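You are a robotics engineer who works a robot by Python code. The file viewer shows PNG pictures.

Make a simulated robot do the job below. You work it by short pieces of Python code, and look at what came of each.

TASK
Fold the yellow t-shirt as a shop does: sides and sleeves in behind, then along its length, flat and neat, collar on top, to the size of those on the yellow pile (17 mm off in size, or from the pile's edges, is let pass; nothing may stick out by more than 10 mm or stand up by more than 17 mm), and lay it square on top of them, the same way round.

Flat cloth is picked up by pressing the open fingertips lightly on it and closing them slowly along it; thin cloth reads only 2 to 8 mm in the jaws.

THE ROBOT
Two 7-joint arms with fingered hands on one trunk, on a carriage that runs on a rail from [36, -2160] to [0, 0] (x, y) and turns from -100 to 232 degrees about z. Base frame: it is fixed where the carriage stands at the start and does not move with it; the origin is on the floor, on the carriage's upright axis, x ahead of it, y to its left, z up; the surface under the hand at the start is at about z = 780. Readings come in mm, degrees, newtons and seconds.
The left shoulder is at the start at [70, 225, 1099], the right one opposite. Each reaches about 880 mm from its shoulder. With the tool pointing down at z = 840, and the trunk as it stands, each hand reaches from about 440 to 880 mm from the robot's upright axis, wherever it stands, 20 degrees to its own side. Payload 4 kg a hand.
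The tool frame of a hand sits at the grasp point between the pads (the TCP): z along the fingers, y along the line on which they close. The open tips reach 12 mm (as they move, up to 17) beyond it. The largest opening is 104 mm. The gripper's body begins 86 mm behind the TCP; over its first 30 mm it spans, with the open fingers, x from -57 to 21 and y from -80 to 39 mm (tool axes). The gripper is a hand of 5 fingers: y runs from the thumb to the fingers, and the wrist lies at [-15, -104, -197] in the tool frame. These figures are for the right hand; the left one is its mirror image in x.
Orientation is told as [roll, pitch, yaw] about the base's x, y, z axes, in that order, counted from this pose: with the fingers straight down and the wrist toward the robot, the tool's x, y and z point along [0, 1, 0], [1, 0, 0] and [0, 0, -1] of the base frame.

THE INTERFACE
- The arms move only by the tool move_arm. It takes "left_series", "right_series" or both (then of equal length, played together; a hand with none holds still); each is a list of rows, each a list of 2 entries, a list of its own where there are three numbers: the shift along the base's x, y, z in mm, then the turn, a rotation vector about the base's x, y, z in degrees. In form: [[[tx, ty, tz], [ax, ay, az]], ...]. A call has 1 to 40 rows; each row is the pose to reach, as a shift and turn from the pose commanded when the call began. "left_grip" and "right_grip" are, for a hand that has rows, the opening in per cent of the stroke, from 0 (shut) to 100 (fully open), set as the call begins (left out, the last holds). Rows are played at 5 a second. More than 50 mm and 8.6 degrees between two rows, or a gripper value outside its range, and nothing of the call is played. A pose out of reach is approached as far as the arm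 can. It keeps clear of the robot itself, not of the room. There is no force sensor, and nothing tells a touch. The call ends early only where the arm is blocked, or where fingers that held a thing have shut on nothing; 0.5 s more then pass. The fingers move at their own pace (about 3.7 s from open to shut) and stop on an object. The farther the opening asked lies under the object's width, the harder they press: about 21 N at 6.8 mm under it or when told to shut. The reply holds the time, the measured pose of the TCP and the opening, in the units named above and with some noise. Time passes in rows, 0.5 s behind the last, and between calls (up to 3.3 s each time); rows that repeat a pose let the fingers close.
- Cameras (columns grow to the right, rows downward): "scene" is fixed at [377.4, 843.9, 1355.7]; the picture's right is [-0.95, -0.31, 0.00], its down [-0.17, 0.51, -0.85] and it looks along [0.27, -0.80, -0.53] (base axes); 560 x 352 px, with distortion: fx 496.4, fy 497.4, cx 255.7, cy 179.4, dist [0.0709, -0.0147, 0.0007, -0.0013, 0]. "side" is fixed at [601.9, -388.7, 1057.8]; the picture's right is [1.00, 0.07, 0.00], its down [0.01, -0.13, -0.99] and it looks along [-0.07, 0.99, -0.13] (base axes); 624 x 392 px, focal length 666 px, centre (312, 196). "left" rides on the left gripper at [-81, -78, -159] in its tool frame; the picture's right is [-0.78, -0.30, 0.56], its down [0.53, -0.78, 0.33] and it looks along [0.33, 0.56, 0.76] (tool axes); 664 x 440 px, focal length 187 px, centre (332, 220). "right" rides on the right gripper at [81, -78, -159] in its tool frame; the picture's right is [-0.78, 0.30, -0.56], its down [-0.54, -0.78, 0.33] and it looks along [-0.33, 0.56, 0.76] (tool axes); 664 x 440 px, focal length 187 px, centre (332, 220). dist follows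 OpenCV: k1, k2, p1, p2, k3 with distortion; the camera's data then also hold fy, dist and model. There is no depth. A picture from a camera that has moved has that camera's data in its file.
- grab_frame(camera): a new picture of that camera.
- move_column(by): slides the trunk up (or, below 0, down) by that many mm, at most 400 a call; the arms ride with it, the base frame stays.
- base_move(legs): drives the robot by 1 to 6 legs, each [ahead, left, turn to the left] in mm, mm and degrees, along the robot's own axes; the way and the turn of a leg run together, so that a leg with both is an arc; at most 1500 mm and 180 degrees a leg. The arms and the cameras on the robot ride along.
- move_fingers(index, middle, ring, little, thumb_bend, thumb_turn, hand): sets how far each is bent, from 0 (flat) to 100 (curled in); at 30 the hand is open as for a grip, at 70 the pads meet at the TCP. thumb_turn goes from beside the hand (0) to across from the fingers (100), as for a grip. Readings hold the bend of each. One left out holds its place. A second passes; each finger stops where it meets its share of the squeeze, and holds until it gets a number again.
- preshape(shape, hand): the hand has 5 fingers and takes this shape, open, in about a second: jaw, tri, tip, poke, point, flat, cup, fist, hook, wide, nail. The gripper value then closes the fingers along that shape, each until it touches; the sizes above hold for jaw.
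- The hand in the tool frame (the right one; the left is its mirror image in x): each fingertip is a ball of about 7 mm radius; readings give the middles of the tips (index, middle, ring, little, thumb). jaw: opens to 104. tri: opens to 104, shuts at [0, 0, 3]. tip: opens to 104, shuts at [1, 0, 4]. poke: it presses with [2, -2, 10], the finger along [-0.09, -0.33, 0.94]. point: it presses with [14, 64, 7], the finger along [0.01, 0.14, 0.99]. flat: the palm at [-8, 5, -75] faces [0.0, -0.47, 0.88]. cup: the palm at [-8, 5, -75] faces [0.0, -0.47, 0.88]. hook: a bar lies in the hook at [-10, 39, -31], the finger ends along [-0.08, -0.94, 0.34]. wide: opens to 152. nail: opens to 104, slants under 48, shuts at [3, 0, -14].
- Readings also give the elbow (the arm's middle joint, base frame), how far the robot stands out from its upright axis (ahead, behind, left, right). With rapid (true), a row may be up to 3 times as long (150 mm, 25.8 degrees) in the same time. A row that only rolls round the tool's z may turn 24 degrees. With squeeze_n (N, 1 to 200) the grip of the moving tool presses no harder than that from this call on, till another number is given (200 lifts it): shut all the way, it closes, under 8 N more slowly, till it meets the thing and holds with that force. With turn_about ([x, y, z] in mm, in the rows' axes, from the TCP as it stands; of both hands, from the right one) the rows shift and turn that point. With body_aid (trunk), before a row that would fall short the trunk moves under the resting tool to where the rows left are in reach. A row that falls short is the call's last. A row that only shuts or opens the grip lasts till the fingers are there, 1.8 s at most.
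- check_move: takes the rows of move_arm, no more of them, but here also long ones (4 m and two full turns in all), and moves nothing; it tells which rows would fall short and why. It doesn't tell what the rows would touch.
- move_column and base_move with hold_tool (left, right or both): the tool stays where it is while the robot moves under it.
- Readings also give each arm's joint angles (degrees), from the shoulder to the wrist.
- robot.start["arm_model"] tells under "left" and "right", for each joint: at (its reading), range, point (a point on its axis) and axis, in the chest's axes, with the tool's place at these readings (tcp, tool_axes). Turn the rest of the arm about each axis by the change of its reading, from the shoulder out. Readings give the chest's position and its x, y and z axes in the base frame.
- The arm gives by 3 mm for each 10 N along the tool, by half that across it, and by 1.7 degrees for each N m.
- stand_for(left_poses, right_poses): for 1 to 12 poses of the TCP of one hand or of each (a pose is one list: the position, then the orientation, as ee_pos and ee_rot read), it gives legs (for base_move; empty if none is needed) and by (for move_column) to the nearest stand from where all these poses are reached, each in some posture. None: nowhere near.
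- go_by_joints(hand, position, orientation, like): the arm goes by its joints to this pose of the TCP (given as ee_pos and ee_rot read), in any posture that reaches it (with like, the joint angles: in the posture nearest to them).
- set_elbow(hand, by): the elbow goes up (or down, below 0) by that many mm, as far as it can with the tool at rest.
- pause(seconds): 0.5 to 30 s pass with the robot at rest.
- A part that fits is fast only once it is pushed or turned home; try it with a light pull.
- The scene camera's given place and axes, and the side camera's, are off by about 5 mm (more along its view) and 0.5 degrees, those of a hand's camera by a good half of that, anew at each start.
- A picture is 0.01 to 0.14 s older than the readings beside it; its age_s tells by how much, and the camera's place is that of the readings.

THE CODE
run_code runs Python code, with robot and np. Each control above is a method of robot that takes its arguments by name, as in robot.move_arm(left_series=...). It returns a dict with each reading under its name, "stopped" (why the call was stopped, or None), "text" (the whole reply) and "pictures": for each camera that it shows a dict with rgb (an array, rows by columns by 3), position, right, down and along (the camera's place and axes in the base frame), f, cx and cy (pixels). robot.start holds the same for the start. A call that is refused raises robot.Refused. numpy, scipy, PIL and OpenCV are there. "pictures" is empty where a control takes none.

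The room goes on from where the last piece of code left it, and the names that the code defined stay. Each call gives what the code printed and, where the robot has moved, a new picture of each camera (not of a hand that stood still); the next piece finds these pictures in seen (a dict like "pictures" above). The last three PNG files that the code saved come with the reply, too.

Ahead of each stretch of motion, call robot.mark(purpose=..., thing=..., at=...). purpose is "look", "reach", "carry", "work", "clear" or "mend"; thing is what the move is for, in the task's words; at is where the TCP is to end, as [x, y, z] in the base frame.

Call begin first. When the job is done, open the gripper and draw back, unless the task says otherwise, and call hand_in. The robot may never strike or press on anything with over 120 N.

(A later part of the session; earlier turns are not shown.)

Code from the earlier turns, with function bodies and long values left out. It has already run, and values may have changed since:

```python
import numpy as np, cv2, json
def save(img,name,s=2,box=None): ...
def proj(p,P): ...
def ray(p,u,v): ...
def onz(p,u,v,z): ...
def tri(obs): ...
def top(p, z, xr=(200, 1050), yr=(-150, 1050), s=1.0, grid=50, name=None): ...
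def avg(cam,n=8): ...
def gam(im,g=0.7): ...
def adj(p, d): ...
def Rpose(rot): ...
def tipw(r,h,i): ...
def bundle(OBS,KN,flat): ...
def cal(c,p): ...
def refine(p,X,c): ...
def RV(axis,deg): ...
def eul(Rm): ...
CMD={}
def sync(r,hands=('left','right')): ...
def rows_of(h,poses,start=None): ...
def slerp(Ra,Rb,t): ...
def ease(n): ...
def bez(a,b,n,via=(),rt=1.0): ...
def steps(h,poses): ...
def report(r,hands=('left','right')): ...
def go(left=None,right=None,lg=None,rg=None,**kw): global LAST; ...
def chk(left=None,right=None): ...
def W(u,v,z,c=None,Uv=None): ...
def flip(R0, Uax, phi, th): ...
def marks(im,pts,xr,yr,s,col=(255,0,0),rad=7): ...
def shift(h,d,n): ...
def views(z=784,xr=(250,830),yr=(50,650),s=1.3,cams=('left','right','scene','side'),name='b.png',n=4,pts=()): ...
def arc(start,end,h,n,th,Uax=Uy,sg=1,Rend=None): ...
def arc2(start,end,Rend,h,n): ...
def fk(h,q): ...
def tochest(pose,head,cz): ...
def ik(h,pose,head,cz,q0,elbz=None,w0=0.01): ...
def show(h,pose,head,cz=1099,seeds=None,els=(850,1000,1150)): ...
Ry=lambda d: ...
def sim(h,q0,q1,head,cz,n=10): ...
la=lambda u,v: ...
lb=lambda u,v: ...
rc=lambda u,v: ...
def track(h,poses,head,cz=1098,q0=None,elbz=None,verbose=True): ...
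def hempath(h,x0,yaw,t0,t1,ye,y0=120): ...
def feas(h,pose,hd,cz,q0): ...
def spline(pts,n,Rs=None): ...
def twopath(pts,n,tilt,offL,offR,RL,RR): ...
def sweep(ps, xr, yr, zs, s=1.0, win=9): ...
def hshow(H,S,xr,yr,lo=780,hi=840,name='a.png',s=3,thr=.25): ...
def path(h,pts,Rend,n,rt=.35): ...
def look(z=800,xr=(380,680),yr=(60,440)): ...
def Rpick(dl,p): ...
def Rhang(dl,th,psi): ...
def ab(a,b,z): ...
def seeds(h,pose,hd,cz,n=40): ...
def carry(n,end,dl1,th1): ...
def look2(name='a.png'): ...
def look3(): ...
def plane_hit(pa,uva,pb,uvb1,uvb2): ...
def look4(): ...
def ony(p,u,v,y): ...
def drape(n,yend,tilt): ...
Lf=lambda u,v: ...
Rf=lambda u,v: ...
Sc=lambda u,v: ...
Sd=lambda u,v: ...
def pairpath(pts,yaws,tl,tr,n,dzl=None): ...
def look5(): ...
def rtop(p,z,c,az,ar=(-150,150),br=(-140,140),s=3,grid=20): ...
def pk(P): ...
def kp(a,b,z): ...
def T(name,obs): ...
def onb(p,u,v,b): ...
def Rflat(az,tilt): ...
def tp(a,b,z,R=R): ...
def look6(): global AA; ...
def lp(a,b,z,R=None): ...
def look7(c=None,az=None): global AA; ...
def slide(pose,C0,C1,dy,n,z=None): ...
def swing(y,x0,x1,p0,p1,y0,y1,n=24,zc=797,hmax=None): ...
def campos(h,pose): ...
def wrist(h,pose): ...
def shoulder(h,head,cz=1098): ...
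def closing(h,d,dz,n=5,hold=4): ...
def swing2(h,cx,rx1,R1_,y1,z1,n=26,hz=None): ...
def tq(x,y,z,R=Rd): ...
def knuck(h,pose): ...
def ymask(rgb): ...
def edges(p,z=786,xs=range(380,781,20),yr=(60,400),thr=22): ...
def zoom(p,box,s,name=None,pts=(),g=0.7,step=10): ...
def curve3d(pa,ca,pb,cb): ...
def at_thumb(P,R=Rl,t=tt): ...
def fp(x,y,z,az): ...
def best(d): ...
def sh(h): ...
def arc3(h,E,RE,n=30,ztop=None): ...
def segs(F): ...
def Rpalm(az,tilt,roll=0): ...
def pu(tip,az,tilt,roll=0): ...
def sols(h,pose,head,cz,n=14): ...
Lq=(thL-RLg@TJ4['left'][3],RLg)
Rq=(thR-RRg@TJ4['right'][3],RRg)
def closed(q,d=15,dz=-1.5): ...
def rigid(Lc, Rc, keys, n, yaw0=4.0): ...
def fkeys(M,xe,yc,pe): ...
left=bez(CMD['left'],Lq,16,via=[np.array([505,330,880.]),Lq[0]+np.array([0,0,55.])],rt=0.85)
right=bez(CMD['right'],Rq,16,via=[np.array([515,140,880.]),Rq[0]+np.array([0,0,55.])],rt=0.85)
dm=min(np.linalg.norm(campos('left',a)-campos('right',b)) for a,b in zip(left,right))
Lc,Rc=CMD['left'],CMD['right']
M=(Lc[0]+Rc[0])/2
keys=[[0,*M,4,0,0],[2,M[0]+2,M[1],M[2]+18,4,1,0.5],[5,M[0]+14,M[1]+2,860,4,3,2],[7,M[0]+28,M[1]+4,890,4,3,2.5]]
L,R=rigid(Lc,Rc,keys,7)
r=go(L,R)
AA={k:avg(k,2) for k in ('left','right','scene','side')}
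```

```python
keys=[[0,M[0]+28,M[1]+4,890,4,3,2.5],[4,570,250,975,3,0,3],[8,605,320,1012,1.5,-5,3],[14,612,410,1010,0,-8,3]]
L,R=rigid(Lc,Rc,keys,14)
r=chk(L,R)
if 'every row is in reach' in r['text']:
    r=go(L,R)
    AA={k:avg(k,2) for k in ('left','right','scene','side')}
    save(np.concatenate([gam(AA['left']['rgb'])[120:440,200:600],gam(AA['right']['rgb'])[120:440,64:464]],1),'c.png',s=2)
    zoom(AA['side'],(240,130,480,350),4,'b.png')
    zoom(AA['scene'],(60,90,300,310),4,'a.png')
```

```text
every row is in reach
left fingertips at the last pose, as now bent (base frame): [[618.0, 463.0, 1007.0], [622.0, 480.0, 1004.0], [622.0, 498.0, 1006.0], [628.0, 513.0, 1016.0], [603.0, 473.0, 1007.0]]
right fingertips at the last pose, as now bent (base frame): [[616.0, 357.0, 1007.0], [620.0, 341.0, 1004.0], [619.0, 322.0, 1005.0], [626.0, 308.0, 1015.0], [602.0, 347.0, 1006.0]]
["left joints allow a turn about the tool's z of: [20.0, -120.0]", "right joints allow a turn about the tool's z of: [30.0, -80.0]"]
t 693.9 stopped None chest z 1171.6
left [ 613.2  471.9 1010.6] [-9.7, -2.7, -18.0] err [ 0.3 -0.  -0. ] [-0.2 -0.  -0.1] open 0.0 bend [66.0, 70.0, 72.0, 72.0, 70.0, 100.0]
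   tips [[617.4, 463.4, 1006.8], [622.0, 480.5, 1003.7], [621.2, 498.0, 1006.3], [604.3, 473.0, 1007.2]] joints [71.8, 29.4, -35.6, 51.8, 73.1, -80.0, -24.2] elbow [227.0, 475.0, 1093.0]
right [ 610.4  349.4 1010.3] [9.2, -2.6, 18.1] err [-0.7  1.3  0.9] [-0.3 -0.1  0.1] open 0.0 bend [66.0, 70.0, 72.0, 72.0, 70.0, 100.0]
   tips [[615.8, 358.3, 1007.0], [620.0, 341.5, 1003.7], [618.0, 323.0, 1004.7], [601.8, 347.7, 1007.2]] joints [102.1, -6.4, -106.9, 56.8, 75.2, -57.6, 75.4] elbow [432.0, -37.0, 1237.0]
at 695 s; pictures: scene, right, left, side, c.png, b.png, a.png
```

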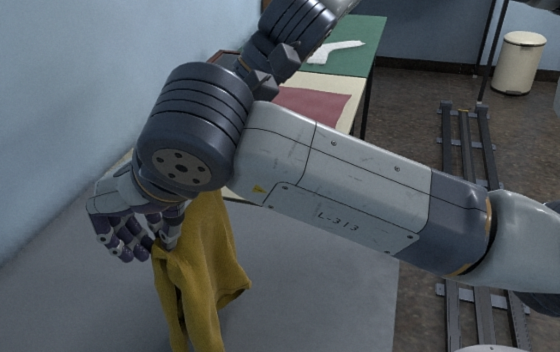

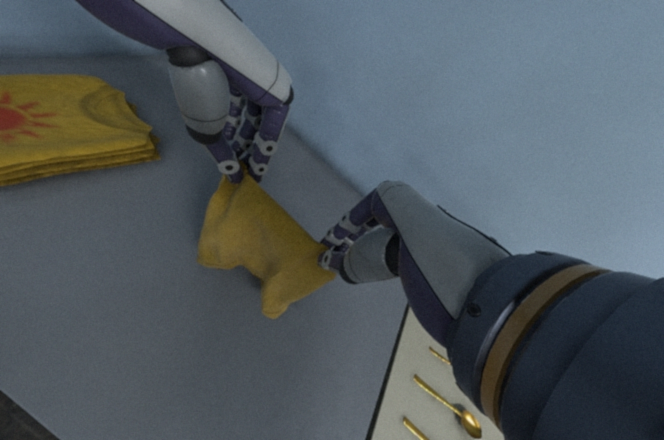

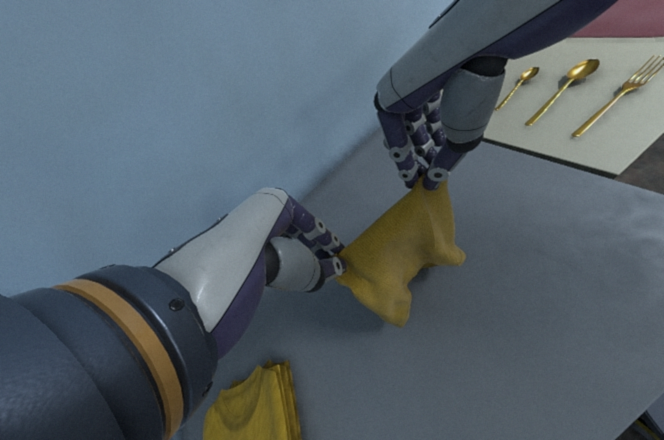

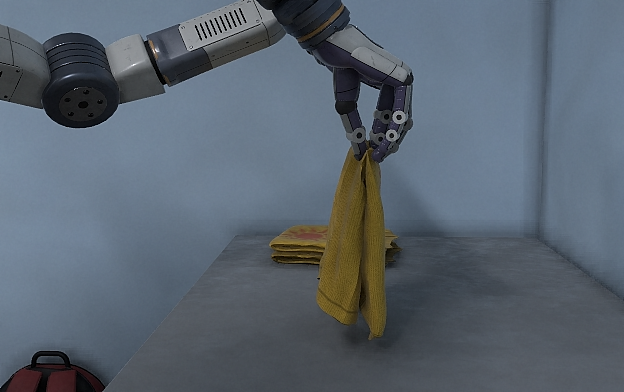

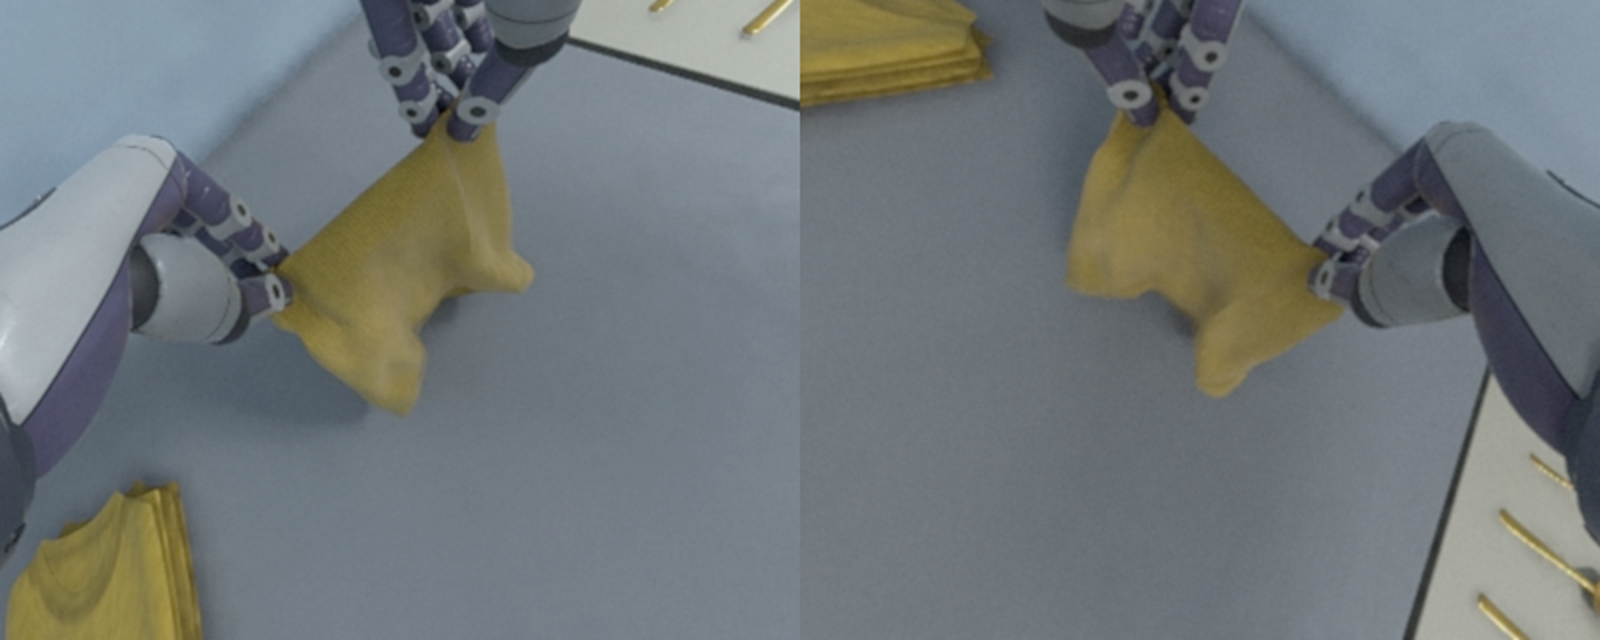

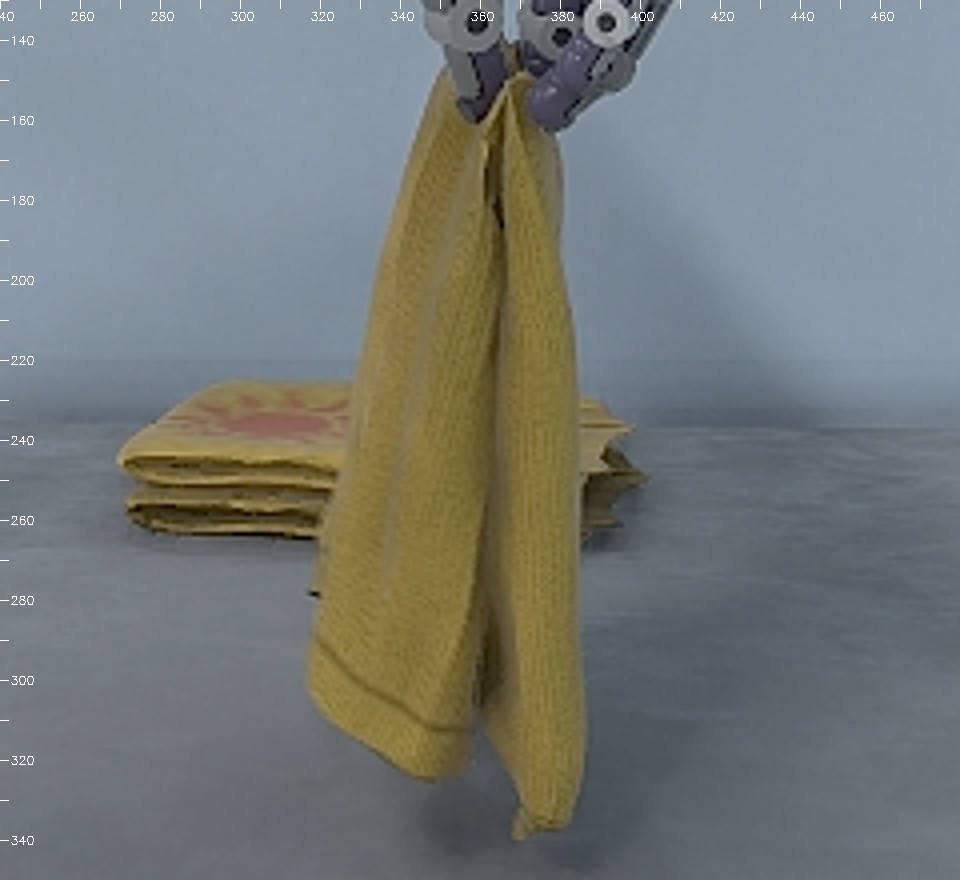

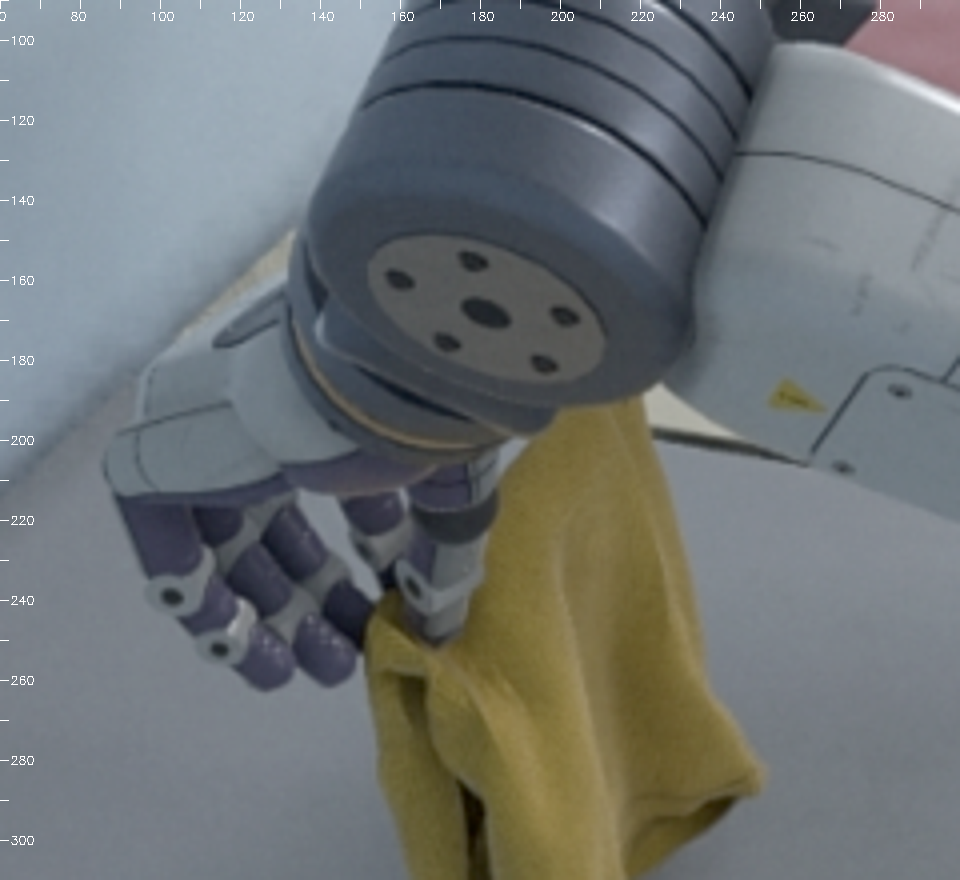

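```python
keys=[[0,612,410,1010,0,-8,3],[3,596,410,987,0,-12,3],[7,548,410,962,0,-22,3],[11,492,410,922,0,-32,3],[15,438,410,862,0,-39,3],[18,405,410,818,0,-42,3],[20,394,410,802,0,-42,3]]
L,R=rigid(Lc,Rc,keys,20)
r=chk(L,R)
if 'every row is in reach' in r['text']:
    r=go(L,R)
    AA={k:avg(k,3) for k in ('left','right','scene','side')}
    save(np.concatenate([gam(AA['left']['rgb'])[100:360,230:530],gam(AA['right']['rgb'])[100:360,134:434]],1),'c.png',s=2.6)
    zoom(AA['side'],(140,260,420,392),4,'b.png')
    zoom(AA['scene'],(160,240,400,352),5,'a.png')
```

```text
every row is in reach
left fingertips at the last pose, as now bent (base frame): [[400.0, 463.0, 803.0], [405.0, 480.0, 803.0], [404.0, 498.0, 804.0], [405.0, 513.0, 816.0], [390.0, 473.0, 795.0]]
right fingertips at the last pose, as now bent (base frame): [[400.0, 357.0, 802.0], [405.0, 341.0, 802.0], [403.0, 322.0, 802.0], [403.0, 308.0, 815.0], [389.0, 347.0, 793.0]]
["left joints allow a turn about the tool's z of: [160.0, -20.0]", "right joints allow a turn about the tool's z of: [0.0, -110.0]"]
t 699.8 stopped None chest z 1170.9
left [395.  471.1 804.5] [2.6, -35.0, -22.0] err [ 0.6 -0.8  1.5] [-0.1 -0.3  0. ] open 0.0 bend [65.0, 70.0, 72.0, 72.0, 70.0, 100.0]
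   tips [[402.2, 461.8, 804.1], [406.1, 479.7, 803.8], [403.9, 497.2, 805.5], [390.2, 472.3, 797.1]] joints [-8.9, 44.3, 3.0, 97.7, 105.8, -37.8, -69.8] elbow [-92.0, 457.0, 928.0]
right [393.9 348.6 802.1] [-2.9, -35.0, 22.4] err [0.3 0.5 1.1] [-0.1 -0.4  0.2] open 0.0 bend [66.0, 70.0, 72.0, 72.0, 70.0, 100.0]
   tips [[400.2, 357.5, 802.4], [405.6, 340.7, 802.1], [403.5, 322.3, 801.7], [390.2, 347.3, 794.1]] joints [41.9, -12.9, -93.2, 78.1, -29.5, -90.4, 89.1] elbow [313.0, -35.0, 927.0]
at 700 s; pictures: scene, right, left, side, c.png, b.png, a.png
```

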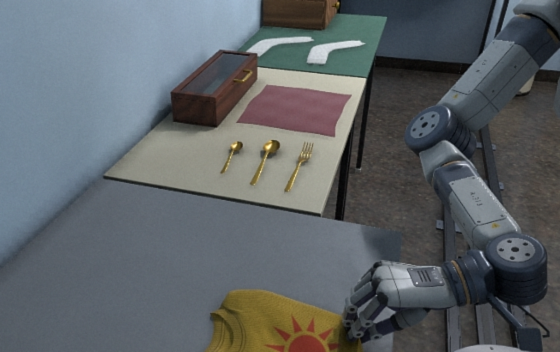

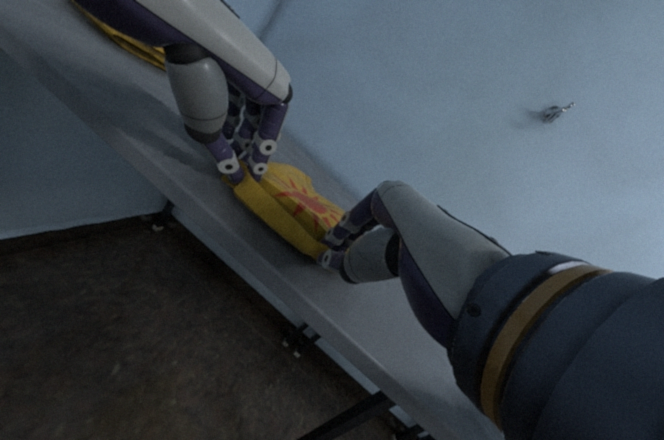

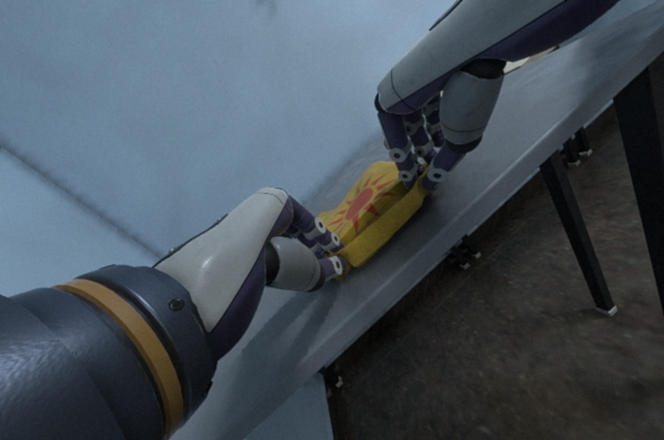

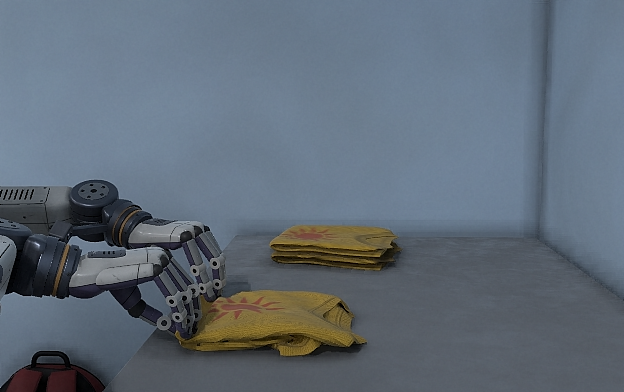

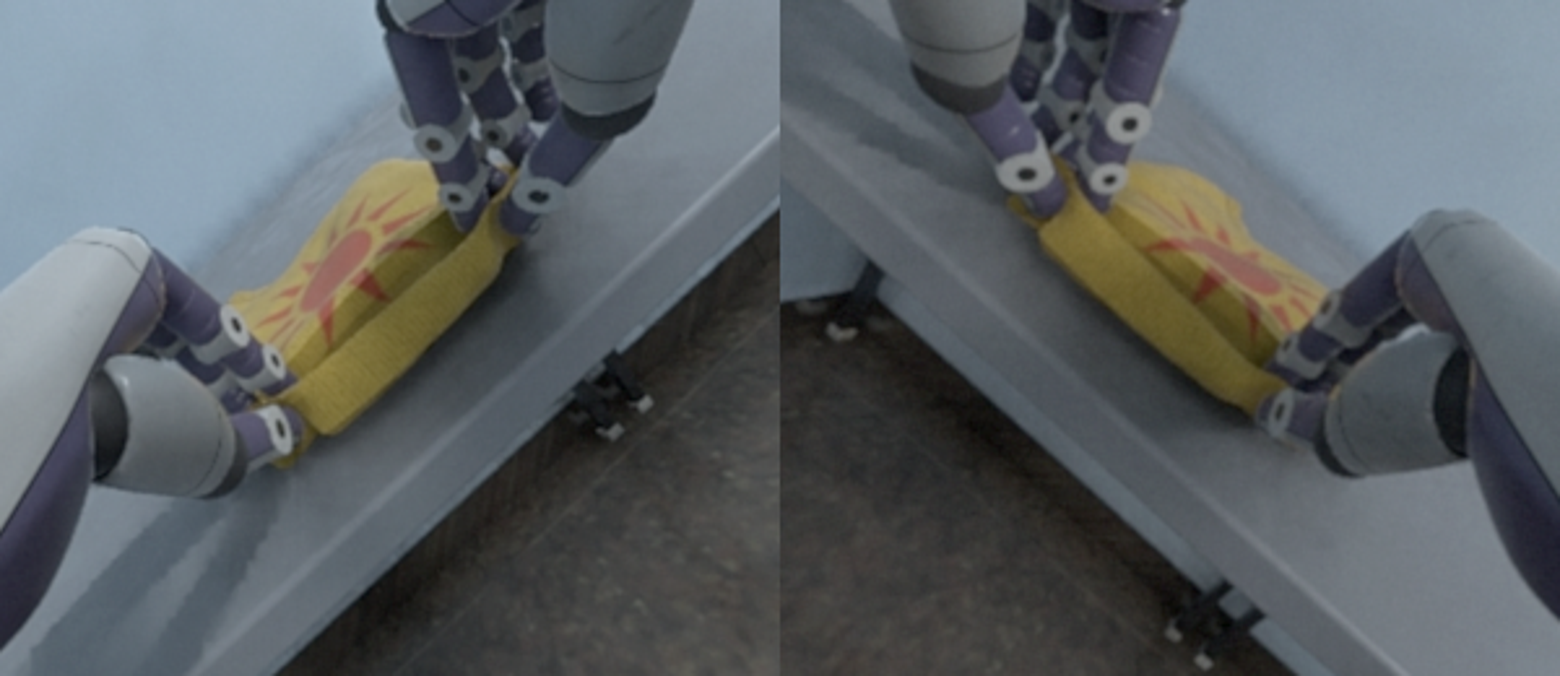

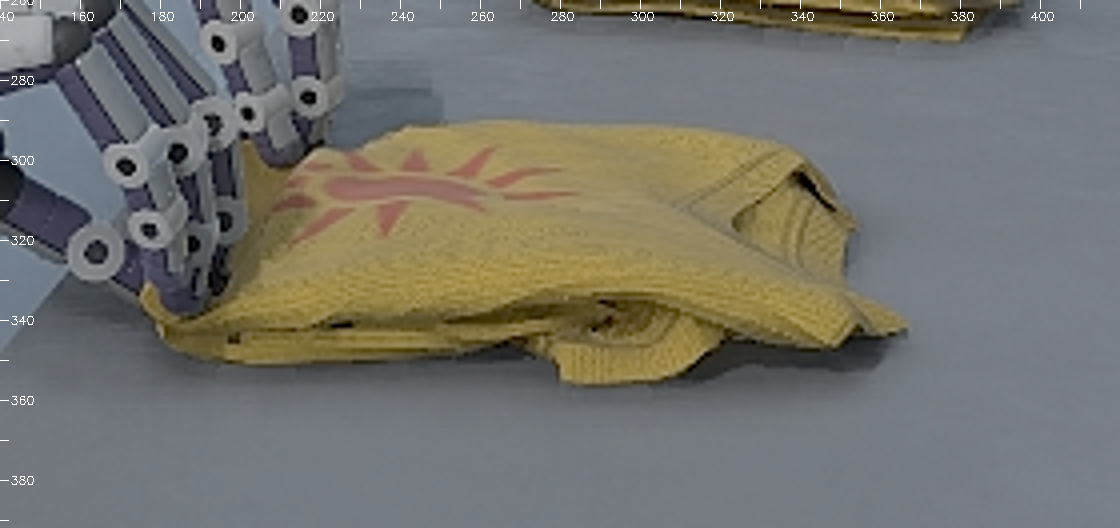

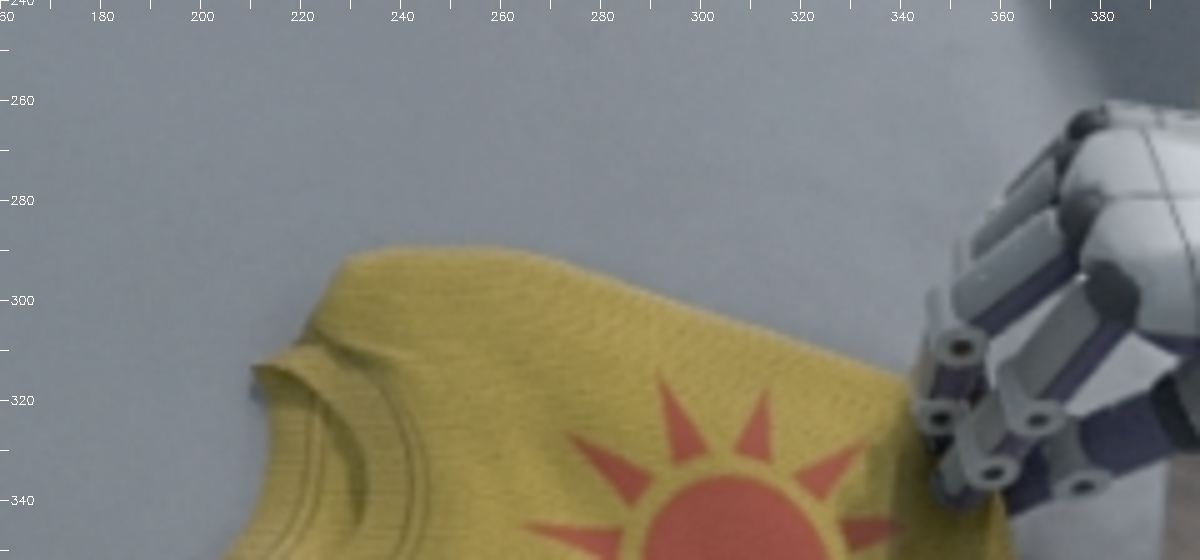

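```python
AH=dict(AA)
AA={k:avg(k,10) for k in ('side','scene')}
AA['left']=avg('left',6); AA['right']=avg('right',6)
zoom(AA['side'],(240,280,380,365),10,'b.png',g=0.6)
pd=cal('side',AA['side'])
for uv in [(280,356),(305,356),(320,346),(275,348),(349,347),(366,343),(196,351),(260,349)]: print(uv,onz(pd,*uv,783).round())
zoom(AA['left'],(300,140,440,290),7,'a.png'); zoom(AA['right'],(215,140,355,290),7,'c.png')
```

```text
(280, 356) [514. 312. 783.]
(305, 356) [542. 314. 783.]
(320, 346) [556. 346. 783.]
(275, 348) [505. 336. 783.]
(349, 347) [590. 345. 783.]
(366, 343) [610. 359. 783.]
(196, 351) [417. 321. 783.]
(260, 349) [488. 332. 783.]
at 700 s; pictures: b.png, a.png, c.png
```

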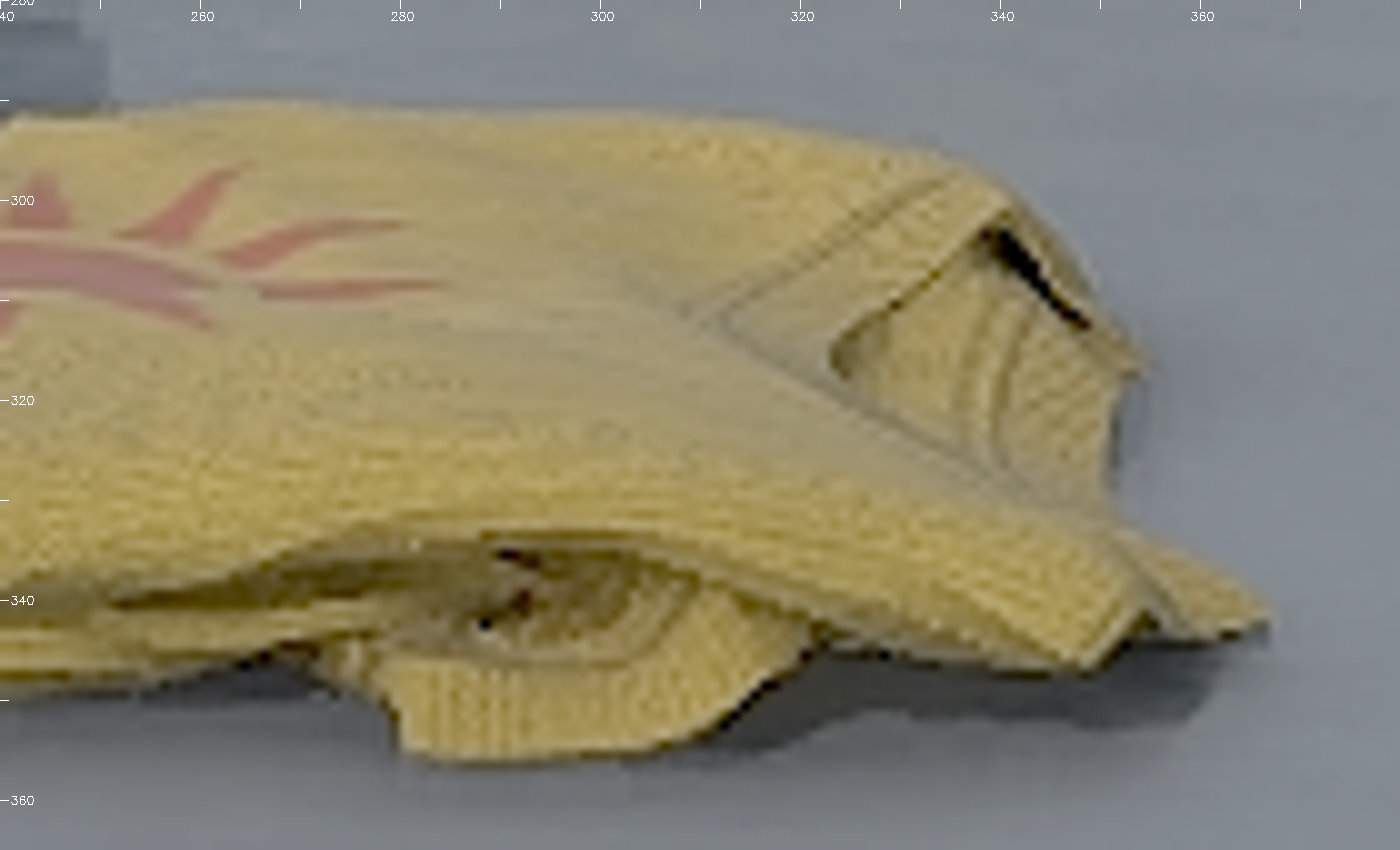

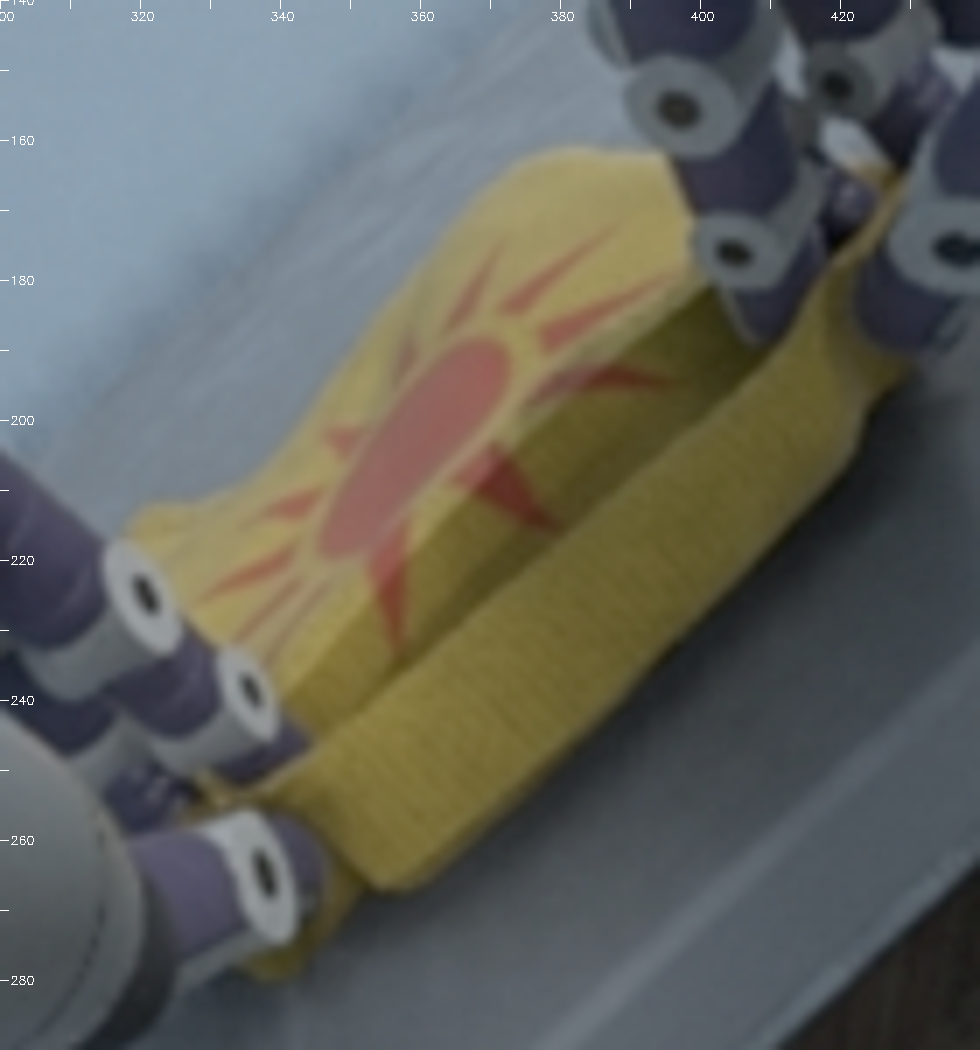

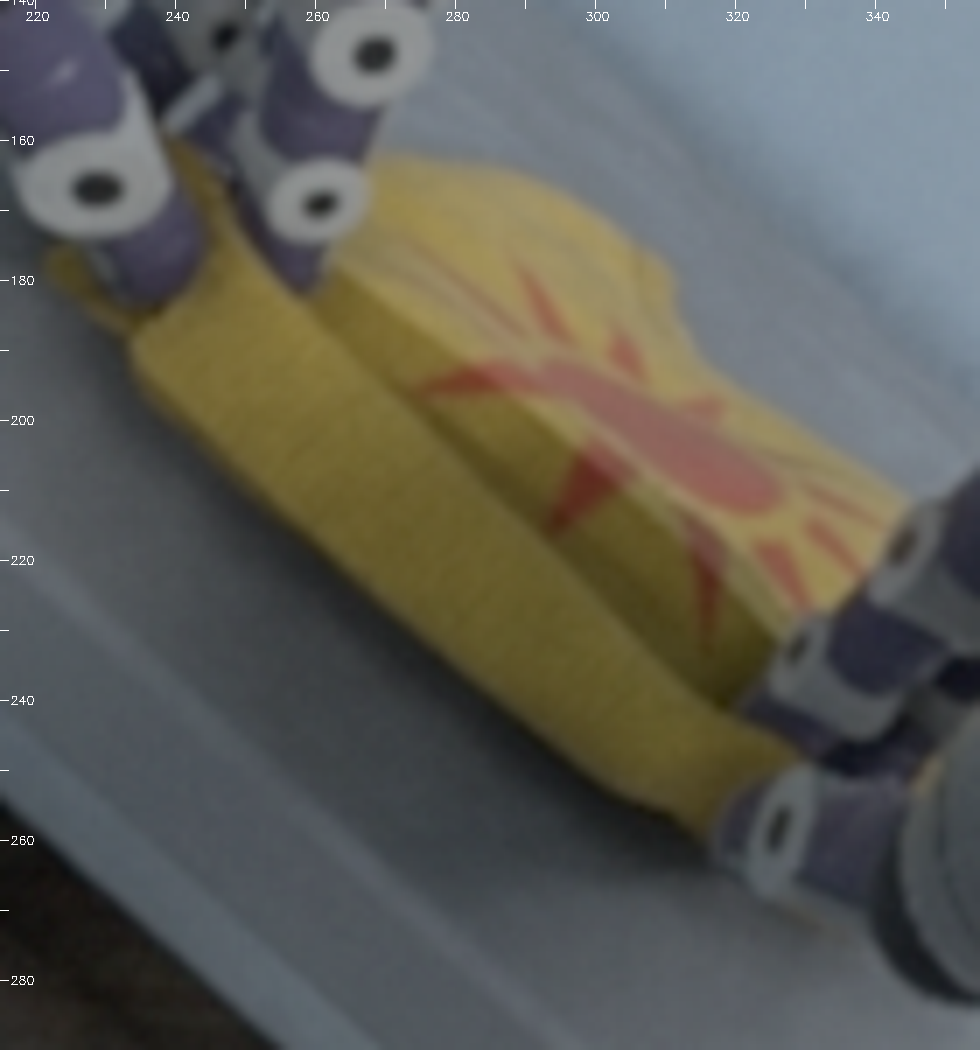

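```python
keys=[[0,394,410,802,0,-42,3],[3,402,410,850,0,-40,3],[7,450,412,935,0,-34,3],[11,540,415,995,0,-28,3],[15,650,418,1012,0,-26,3],[20,728,420,1008,0,-28,3]]
L,R=rigid(Lc,Rc,keys,20)
keys2=[[0,728,420,1008,0,-28,3],[2,706,419,992,0,-28,3],[9,510,408,955,0,-31,3],[12,452,405,915,0,-35,3],[15,412,403,860,0,-39,3],[19,388,402,803,0,-40,3]]
L2,R2=rigid(Lc,Rc,keys2,19)
print([round(np.linalg.norm(wrist(h,P[-1])-shoulder(h,17.9,1171))) for h,P in(('left',L),('right',R))])
r=chk(L+L2,R+R2)
if 'every row is in reach' in r['text']:
    robot.mark(purpose='mend',thing='hem corner of the yellow t-shirt curled under: lift and lay down again',at=[390,340,803])
    r=go(L,R)
    AA={k:avg(k,4) for k in ('left','right','scene','side')}; AH=dict(AA)
    save(np.concatenate([gam(AA['left']['rgb'])[120:440,200:600],gam(AA['right']['rgb'])[120:440,64:464]],1),'c.png',s=2)
    zoom(AA['side'],(370,130,570,350),4,'b.png')
    zoom(AA['scene'],(0,130,240,352),4,'a.png')
```

```text
[666, 645]
left hand would fall short: row 20 (row 20: the arm is stretched; short by 6.0 mm and 0.0 degrees; another posture of the arm reaches the last pose; with body_aid the robot looks for a place from which the rows are in reach)
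left fingertips at the last pose, as now bent (base frame): [[396.0, 454.0, 804.0], [399.0, 472.0, 803.0], [398.0, 490.0, 805.0], [399.0, 505.0, 817.0], [384.0, 465.0, 797.0]]
right fingertips at the last pose, as now bent (base frame): [[394.0, 349.0, 802.0], [399.0, 333.0, 802.0], [397.0, 314.0, 802.0], [398.0, 300.0, 815.0], [383.0, 339.0, 795.0]]
at 700 s; pictures: scene, side
```

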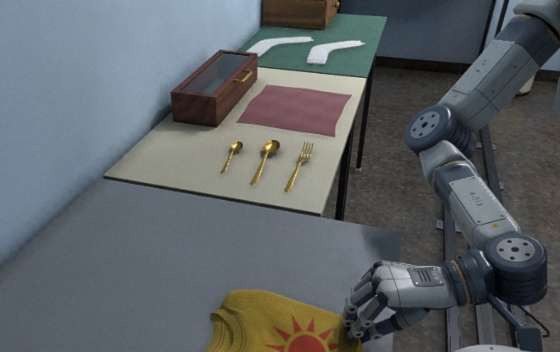

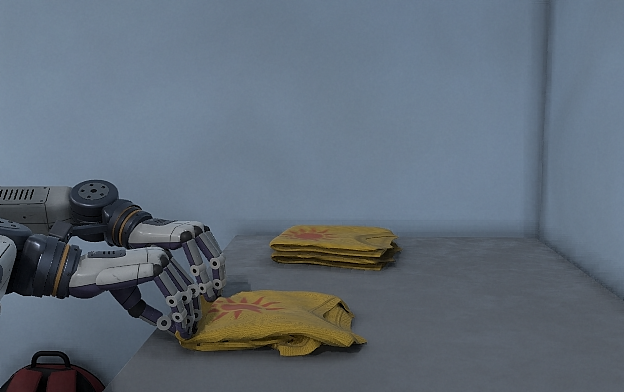

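```python
keys=[[0,394,410,802,0,-42,3],[3,400,410,855,0,-40,3],[7,440,412,945,0,-35,3],[11,525,414,1005,0,-31,3],[15,635,415,1013,0,-31,3],[20,718,415,1008,0,-33,3]]
L,R=rigid(Lc,Rc,keys,20)
print([round(np.linalg.norm(wrist(h,P[-1])-shoulder(h,17.9,1171))) for h,P in(('left',L),('right',R))])
r=chk(L,R)
if 'every row is in reach' in r['text']:
    robot.mark(purpose='mend',thing='hem corner of the yellow t-shirt curled under: lift and lay down again',at=[390,340,803])
    r=go(L,R)
    AA={k:avg(k,4) for k in ('left','right','scene','side')}; AH=dict(AA)
    save(np.concatenate([gam(AA['left']['rgb'])[120:440,200:600],gam(AA['right']['rgb'])[120:440,64:464]],1),'c.png',s=2)
    zoom(AA['side'],(370,130,570,350),4,'b.png')
    zoom(AA['scene'],(0,130,240,352),4,'a.png')
```

```text
[645, 627]
every row is in reach
left fingertips at the last pose, as now bent (base frame): [[726.0, 467.0, 1008.0], [729.0, 485.0, 1007.0], [729.0, 503.0, 1009.0], [731.0, 518.0, 1020.0], [713.0, 478.0, 1003.0]]
right fingertips at the last pose, as now bent (base frame): [[723.0, 362.0, 1007.0], [728.0, 346.0, 1006.0], [727.0, 327.0, 1006.0], [729.0, 313.0, 1019.0], [712.0, 352.0, 1001.0]]
["left joints allow a turn about the tool's z of: [0.0, -120.0]", "right joints allow a turn about the tool's z of: [20.0, -40.0]"]
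t 704.3 stopped None chest z 1171.4
left [ 719.9  476.2 1009.1] [-1.1, -26.4, -20.5] err [ 1.4 -0.7  0.2] [ 0.  -0.1 -0.4] open 0.0 bend [65.0, 70.0, 72.0, 72.0, 70.0, 100.0]
   tips [[726.5, 467.0, 1007.3], [730.8, 484.7, 1006.6], [729.0, 502.3, 1008.7], [714.0, 477.5, 1002.6]] joints [73.3, 20.0, -29.1, 31.9, 81.1, -55.5, -52.2] elbow [264.0, 434.0, 1095.0]
right [ 717.7  353.1 1008.5] [1.2, -26.4, 20.3] err [0.2 0.  1.4] [ 0.1 -0.1  0.2] open 0.0 bend [66.0, 70.0, 72.0, 72.0, 70.0, 100.0]
   tips [[723.9, 362.0, 1007.8], [729.3, 345.2, 1006.6], [727.1, 326.8, 1006.5], [712.8, 351.8, 1001.2]] joints [83.3, -8.8, -82.3, 44.4, 23.3, -55.0, 68.8] elbow [429.0, -22.0, 1135.0]
at 706 s; pictures: scene, right, left, side, c.png, b.png, a.png
```

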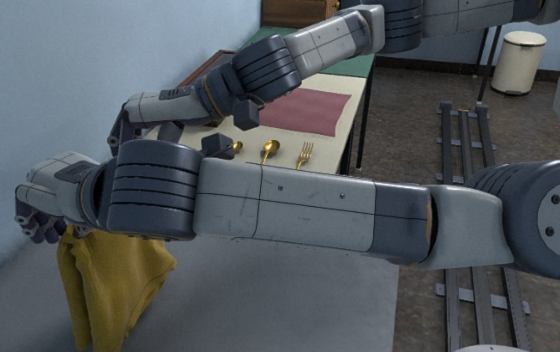

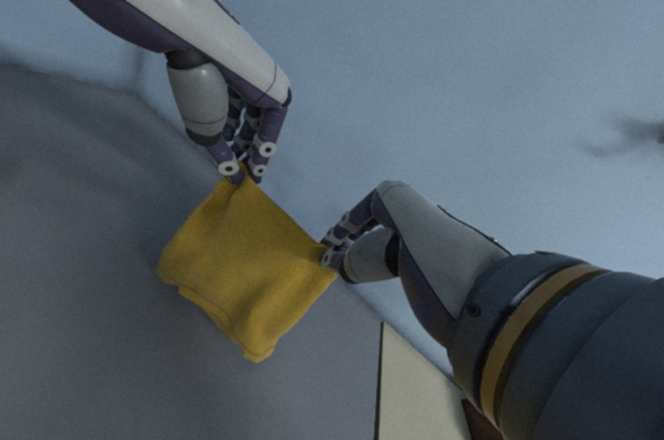

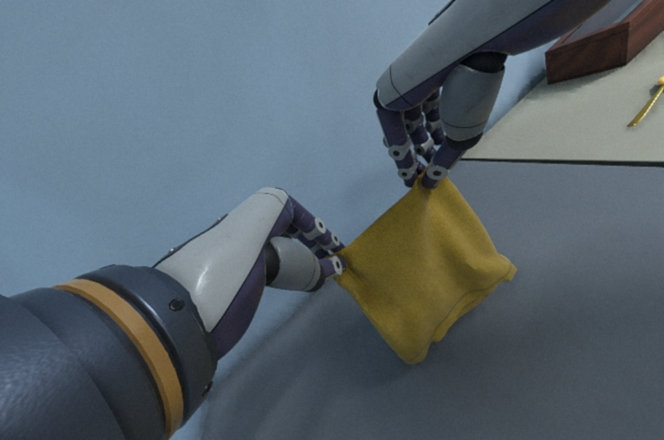

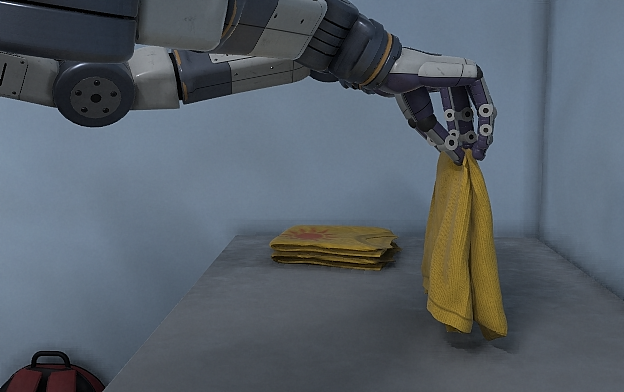

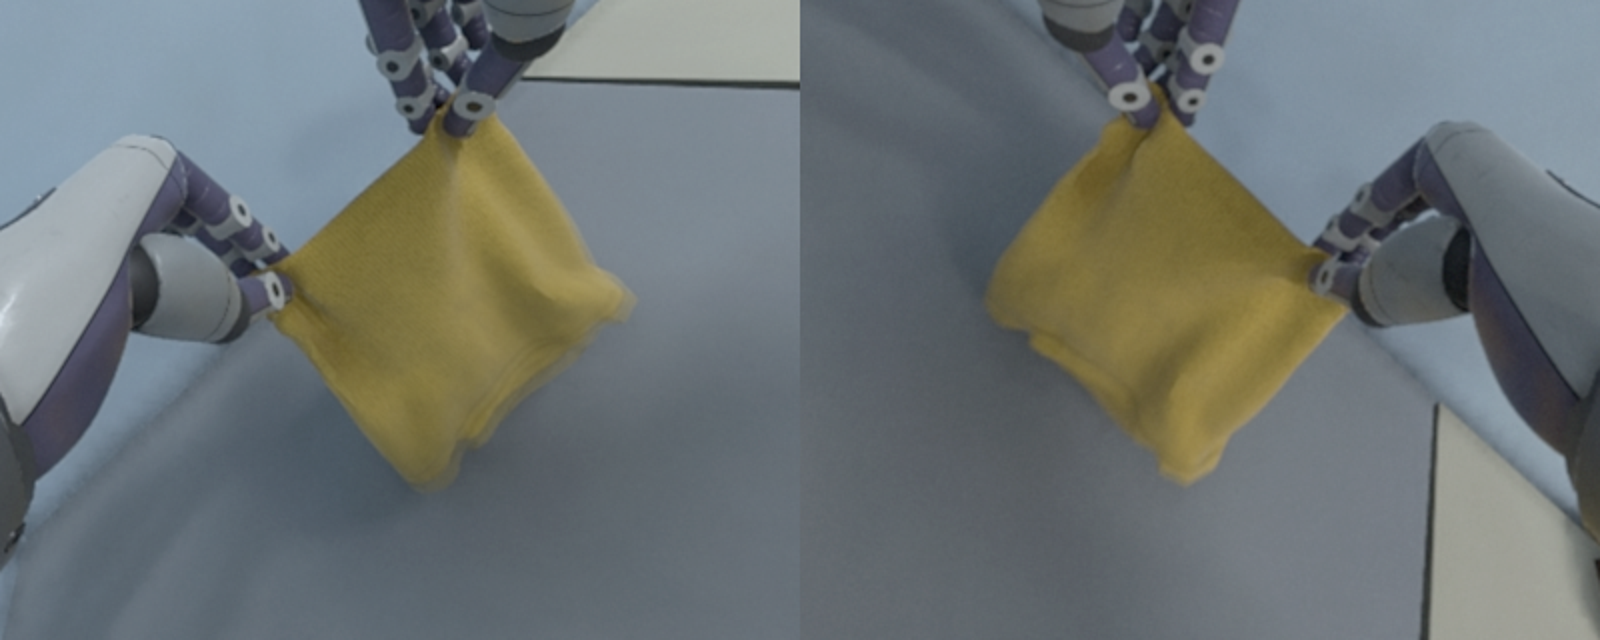

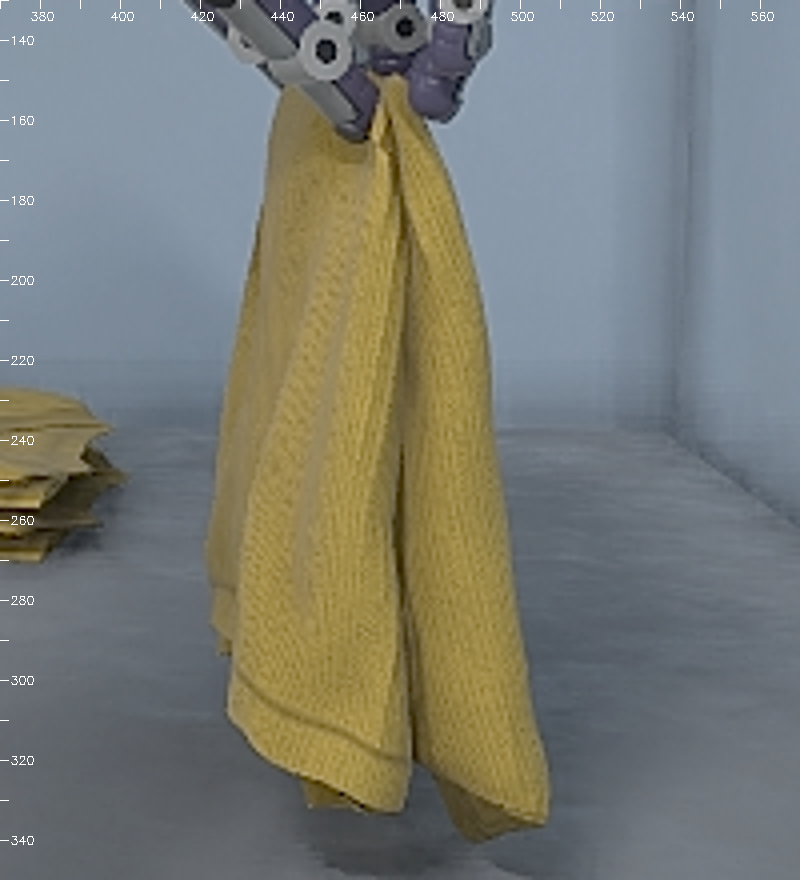

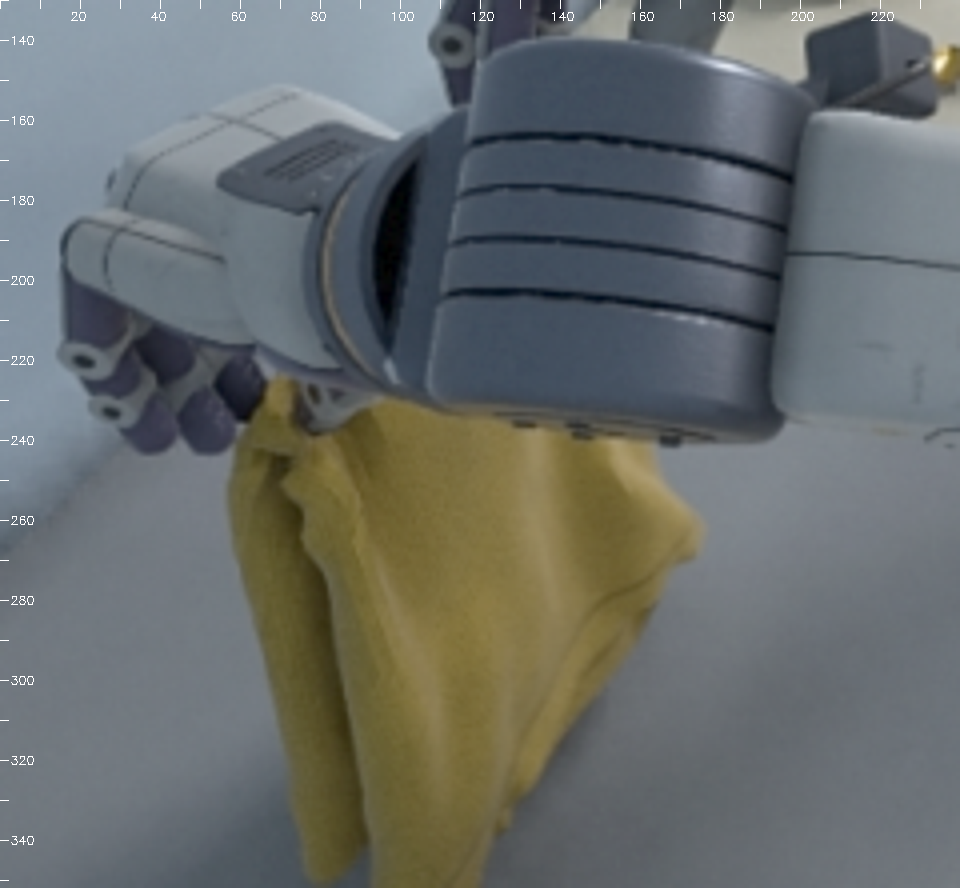

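```python
keys2=[[0,718,415,1008,0,-33,3],[2,697,414,988,0,-33,3],[8,528,408,957,0,-33,3],[11,468,405,918,0,-35,3]]
L2,R2=rigid(Lc,Rc,keys2,11)
r=chk(L2,R2)
if 'every row is in reach' in r['text']:
    r=go(L2,R2)
    AA={k:avg(k,4) for k in ('left','right','scene','side')}
    save(np.concatenate([gam(AA['left']['rgb'])[120:400,240:560],gam(AA['right']['rgb'])[120:400,104:424]],1),'c.png',s=2.5)
    zoom(AA['side'],(200,200,440,380),5,'b.png')
```

```text
every row is in reach
left fingertips at the last pose, as now bent (base frame): [[475.0, 458.0, 917.0], [479.0, 475.0, 917.0], [479.0, 493.0, 919.0], [480.0, 508.0, 930.0], [463.0, 468.0, 913.0]]
right fingertips at the last pose, as now bent (base frame): [[473.0, 352.0, 917.0], [479.0, 336.0, 916.0], [477.0, 317.0, 917.0], [479.0, 303.0, 929.0], [462.0, 342.0, 911.0]]
["left joints allow a turn about the tool's z of: [160.0, -120.0]", "right joints allow a turn about the tool's z of: [30.0, -90.0]"]
t 708.6 stopped None chest z 1171.6
left [468.5 465.8 919.1] [-0.4, -28.4, -20.6] err [ 0.  -1.1  0.1] [-0.1 -0.2 -0.2] open 0.0 bend [65.0, 70.0, 72.0, 72.0, 70.0, 100.0]
   tips [[475.2, 456.6, 917.6], [479.5, 474.3, 917.0], [477.5, 491.9, 918.9], [462.8, 467.1, 912.3]] joints [17.3, 55.7, -14.1, 100.6, 89.3, -41.7, -32.9] elbow [-15.0, 524.0, 991.0]
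right [467.3 343.4 918.3] [0.0, -28.6, 20.8] err [-0.2  0.3  1.3] [-0.2 -0.5  0.2] open 0.0 bend [66.0, 70.0, 72.0, 72.0, 70.0, 100.0]
   tips [[473.6, 352.3, 917.9], [478.9, 335.5, 916.9], [476.8, 317.0, 916.8], [462.7, 342.1, 910.8]] joints [69.5, -7.4, -93.2, 88.5, 4.3, -92.9, 92.4] elbow [414.0, -36.0, 1054.0]
at 709 s; pictures: scene, right, left, side, c.png, b.png
```

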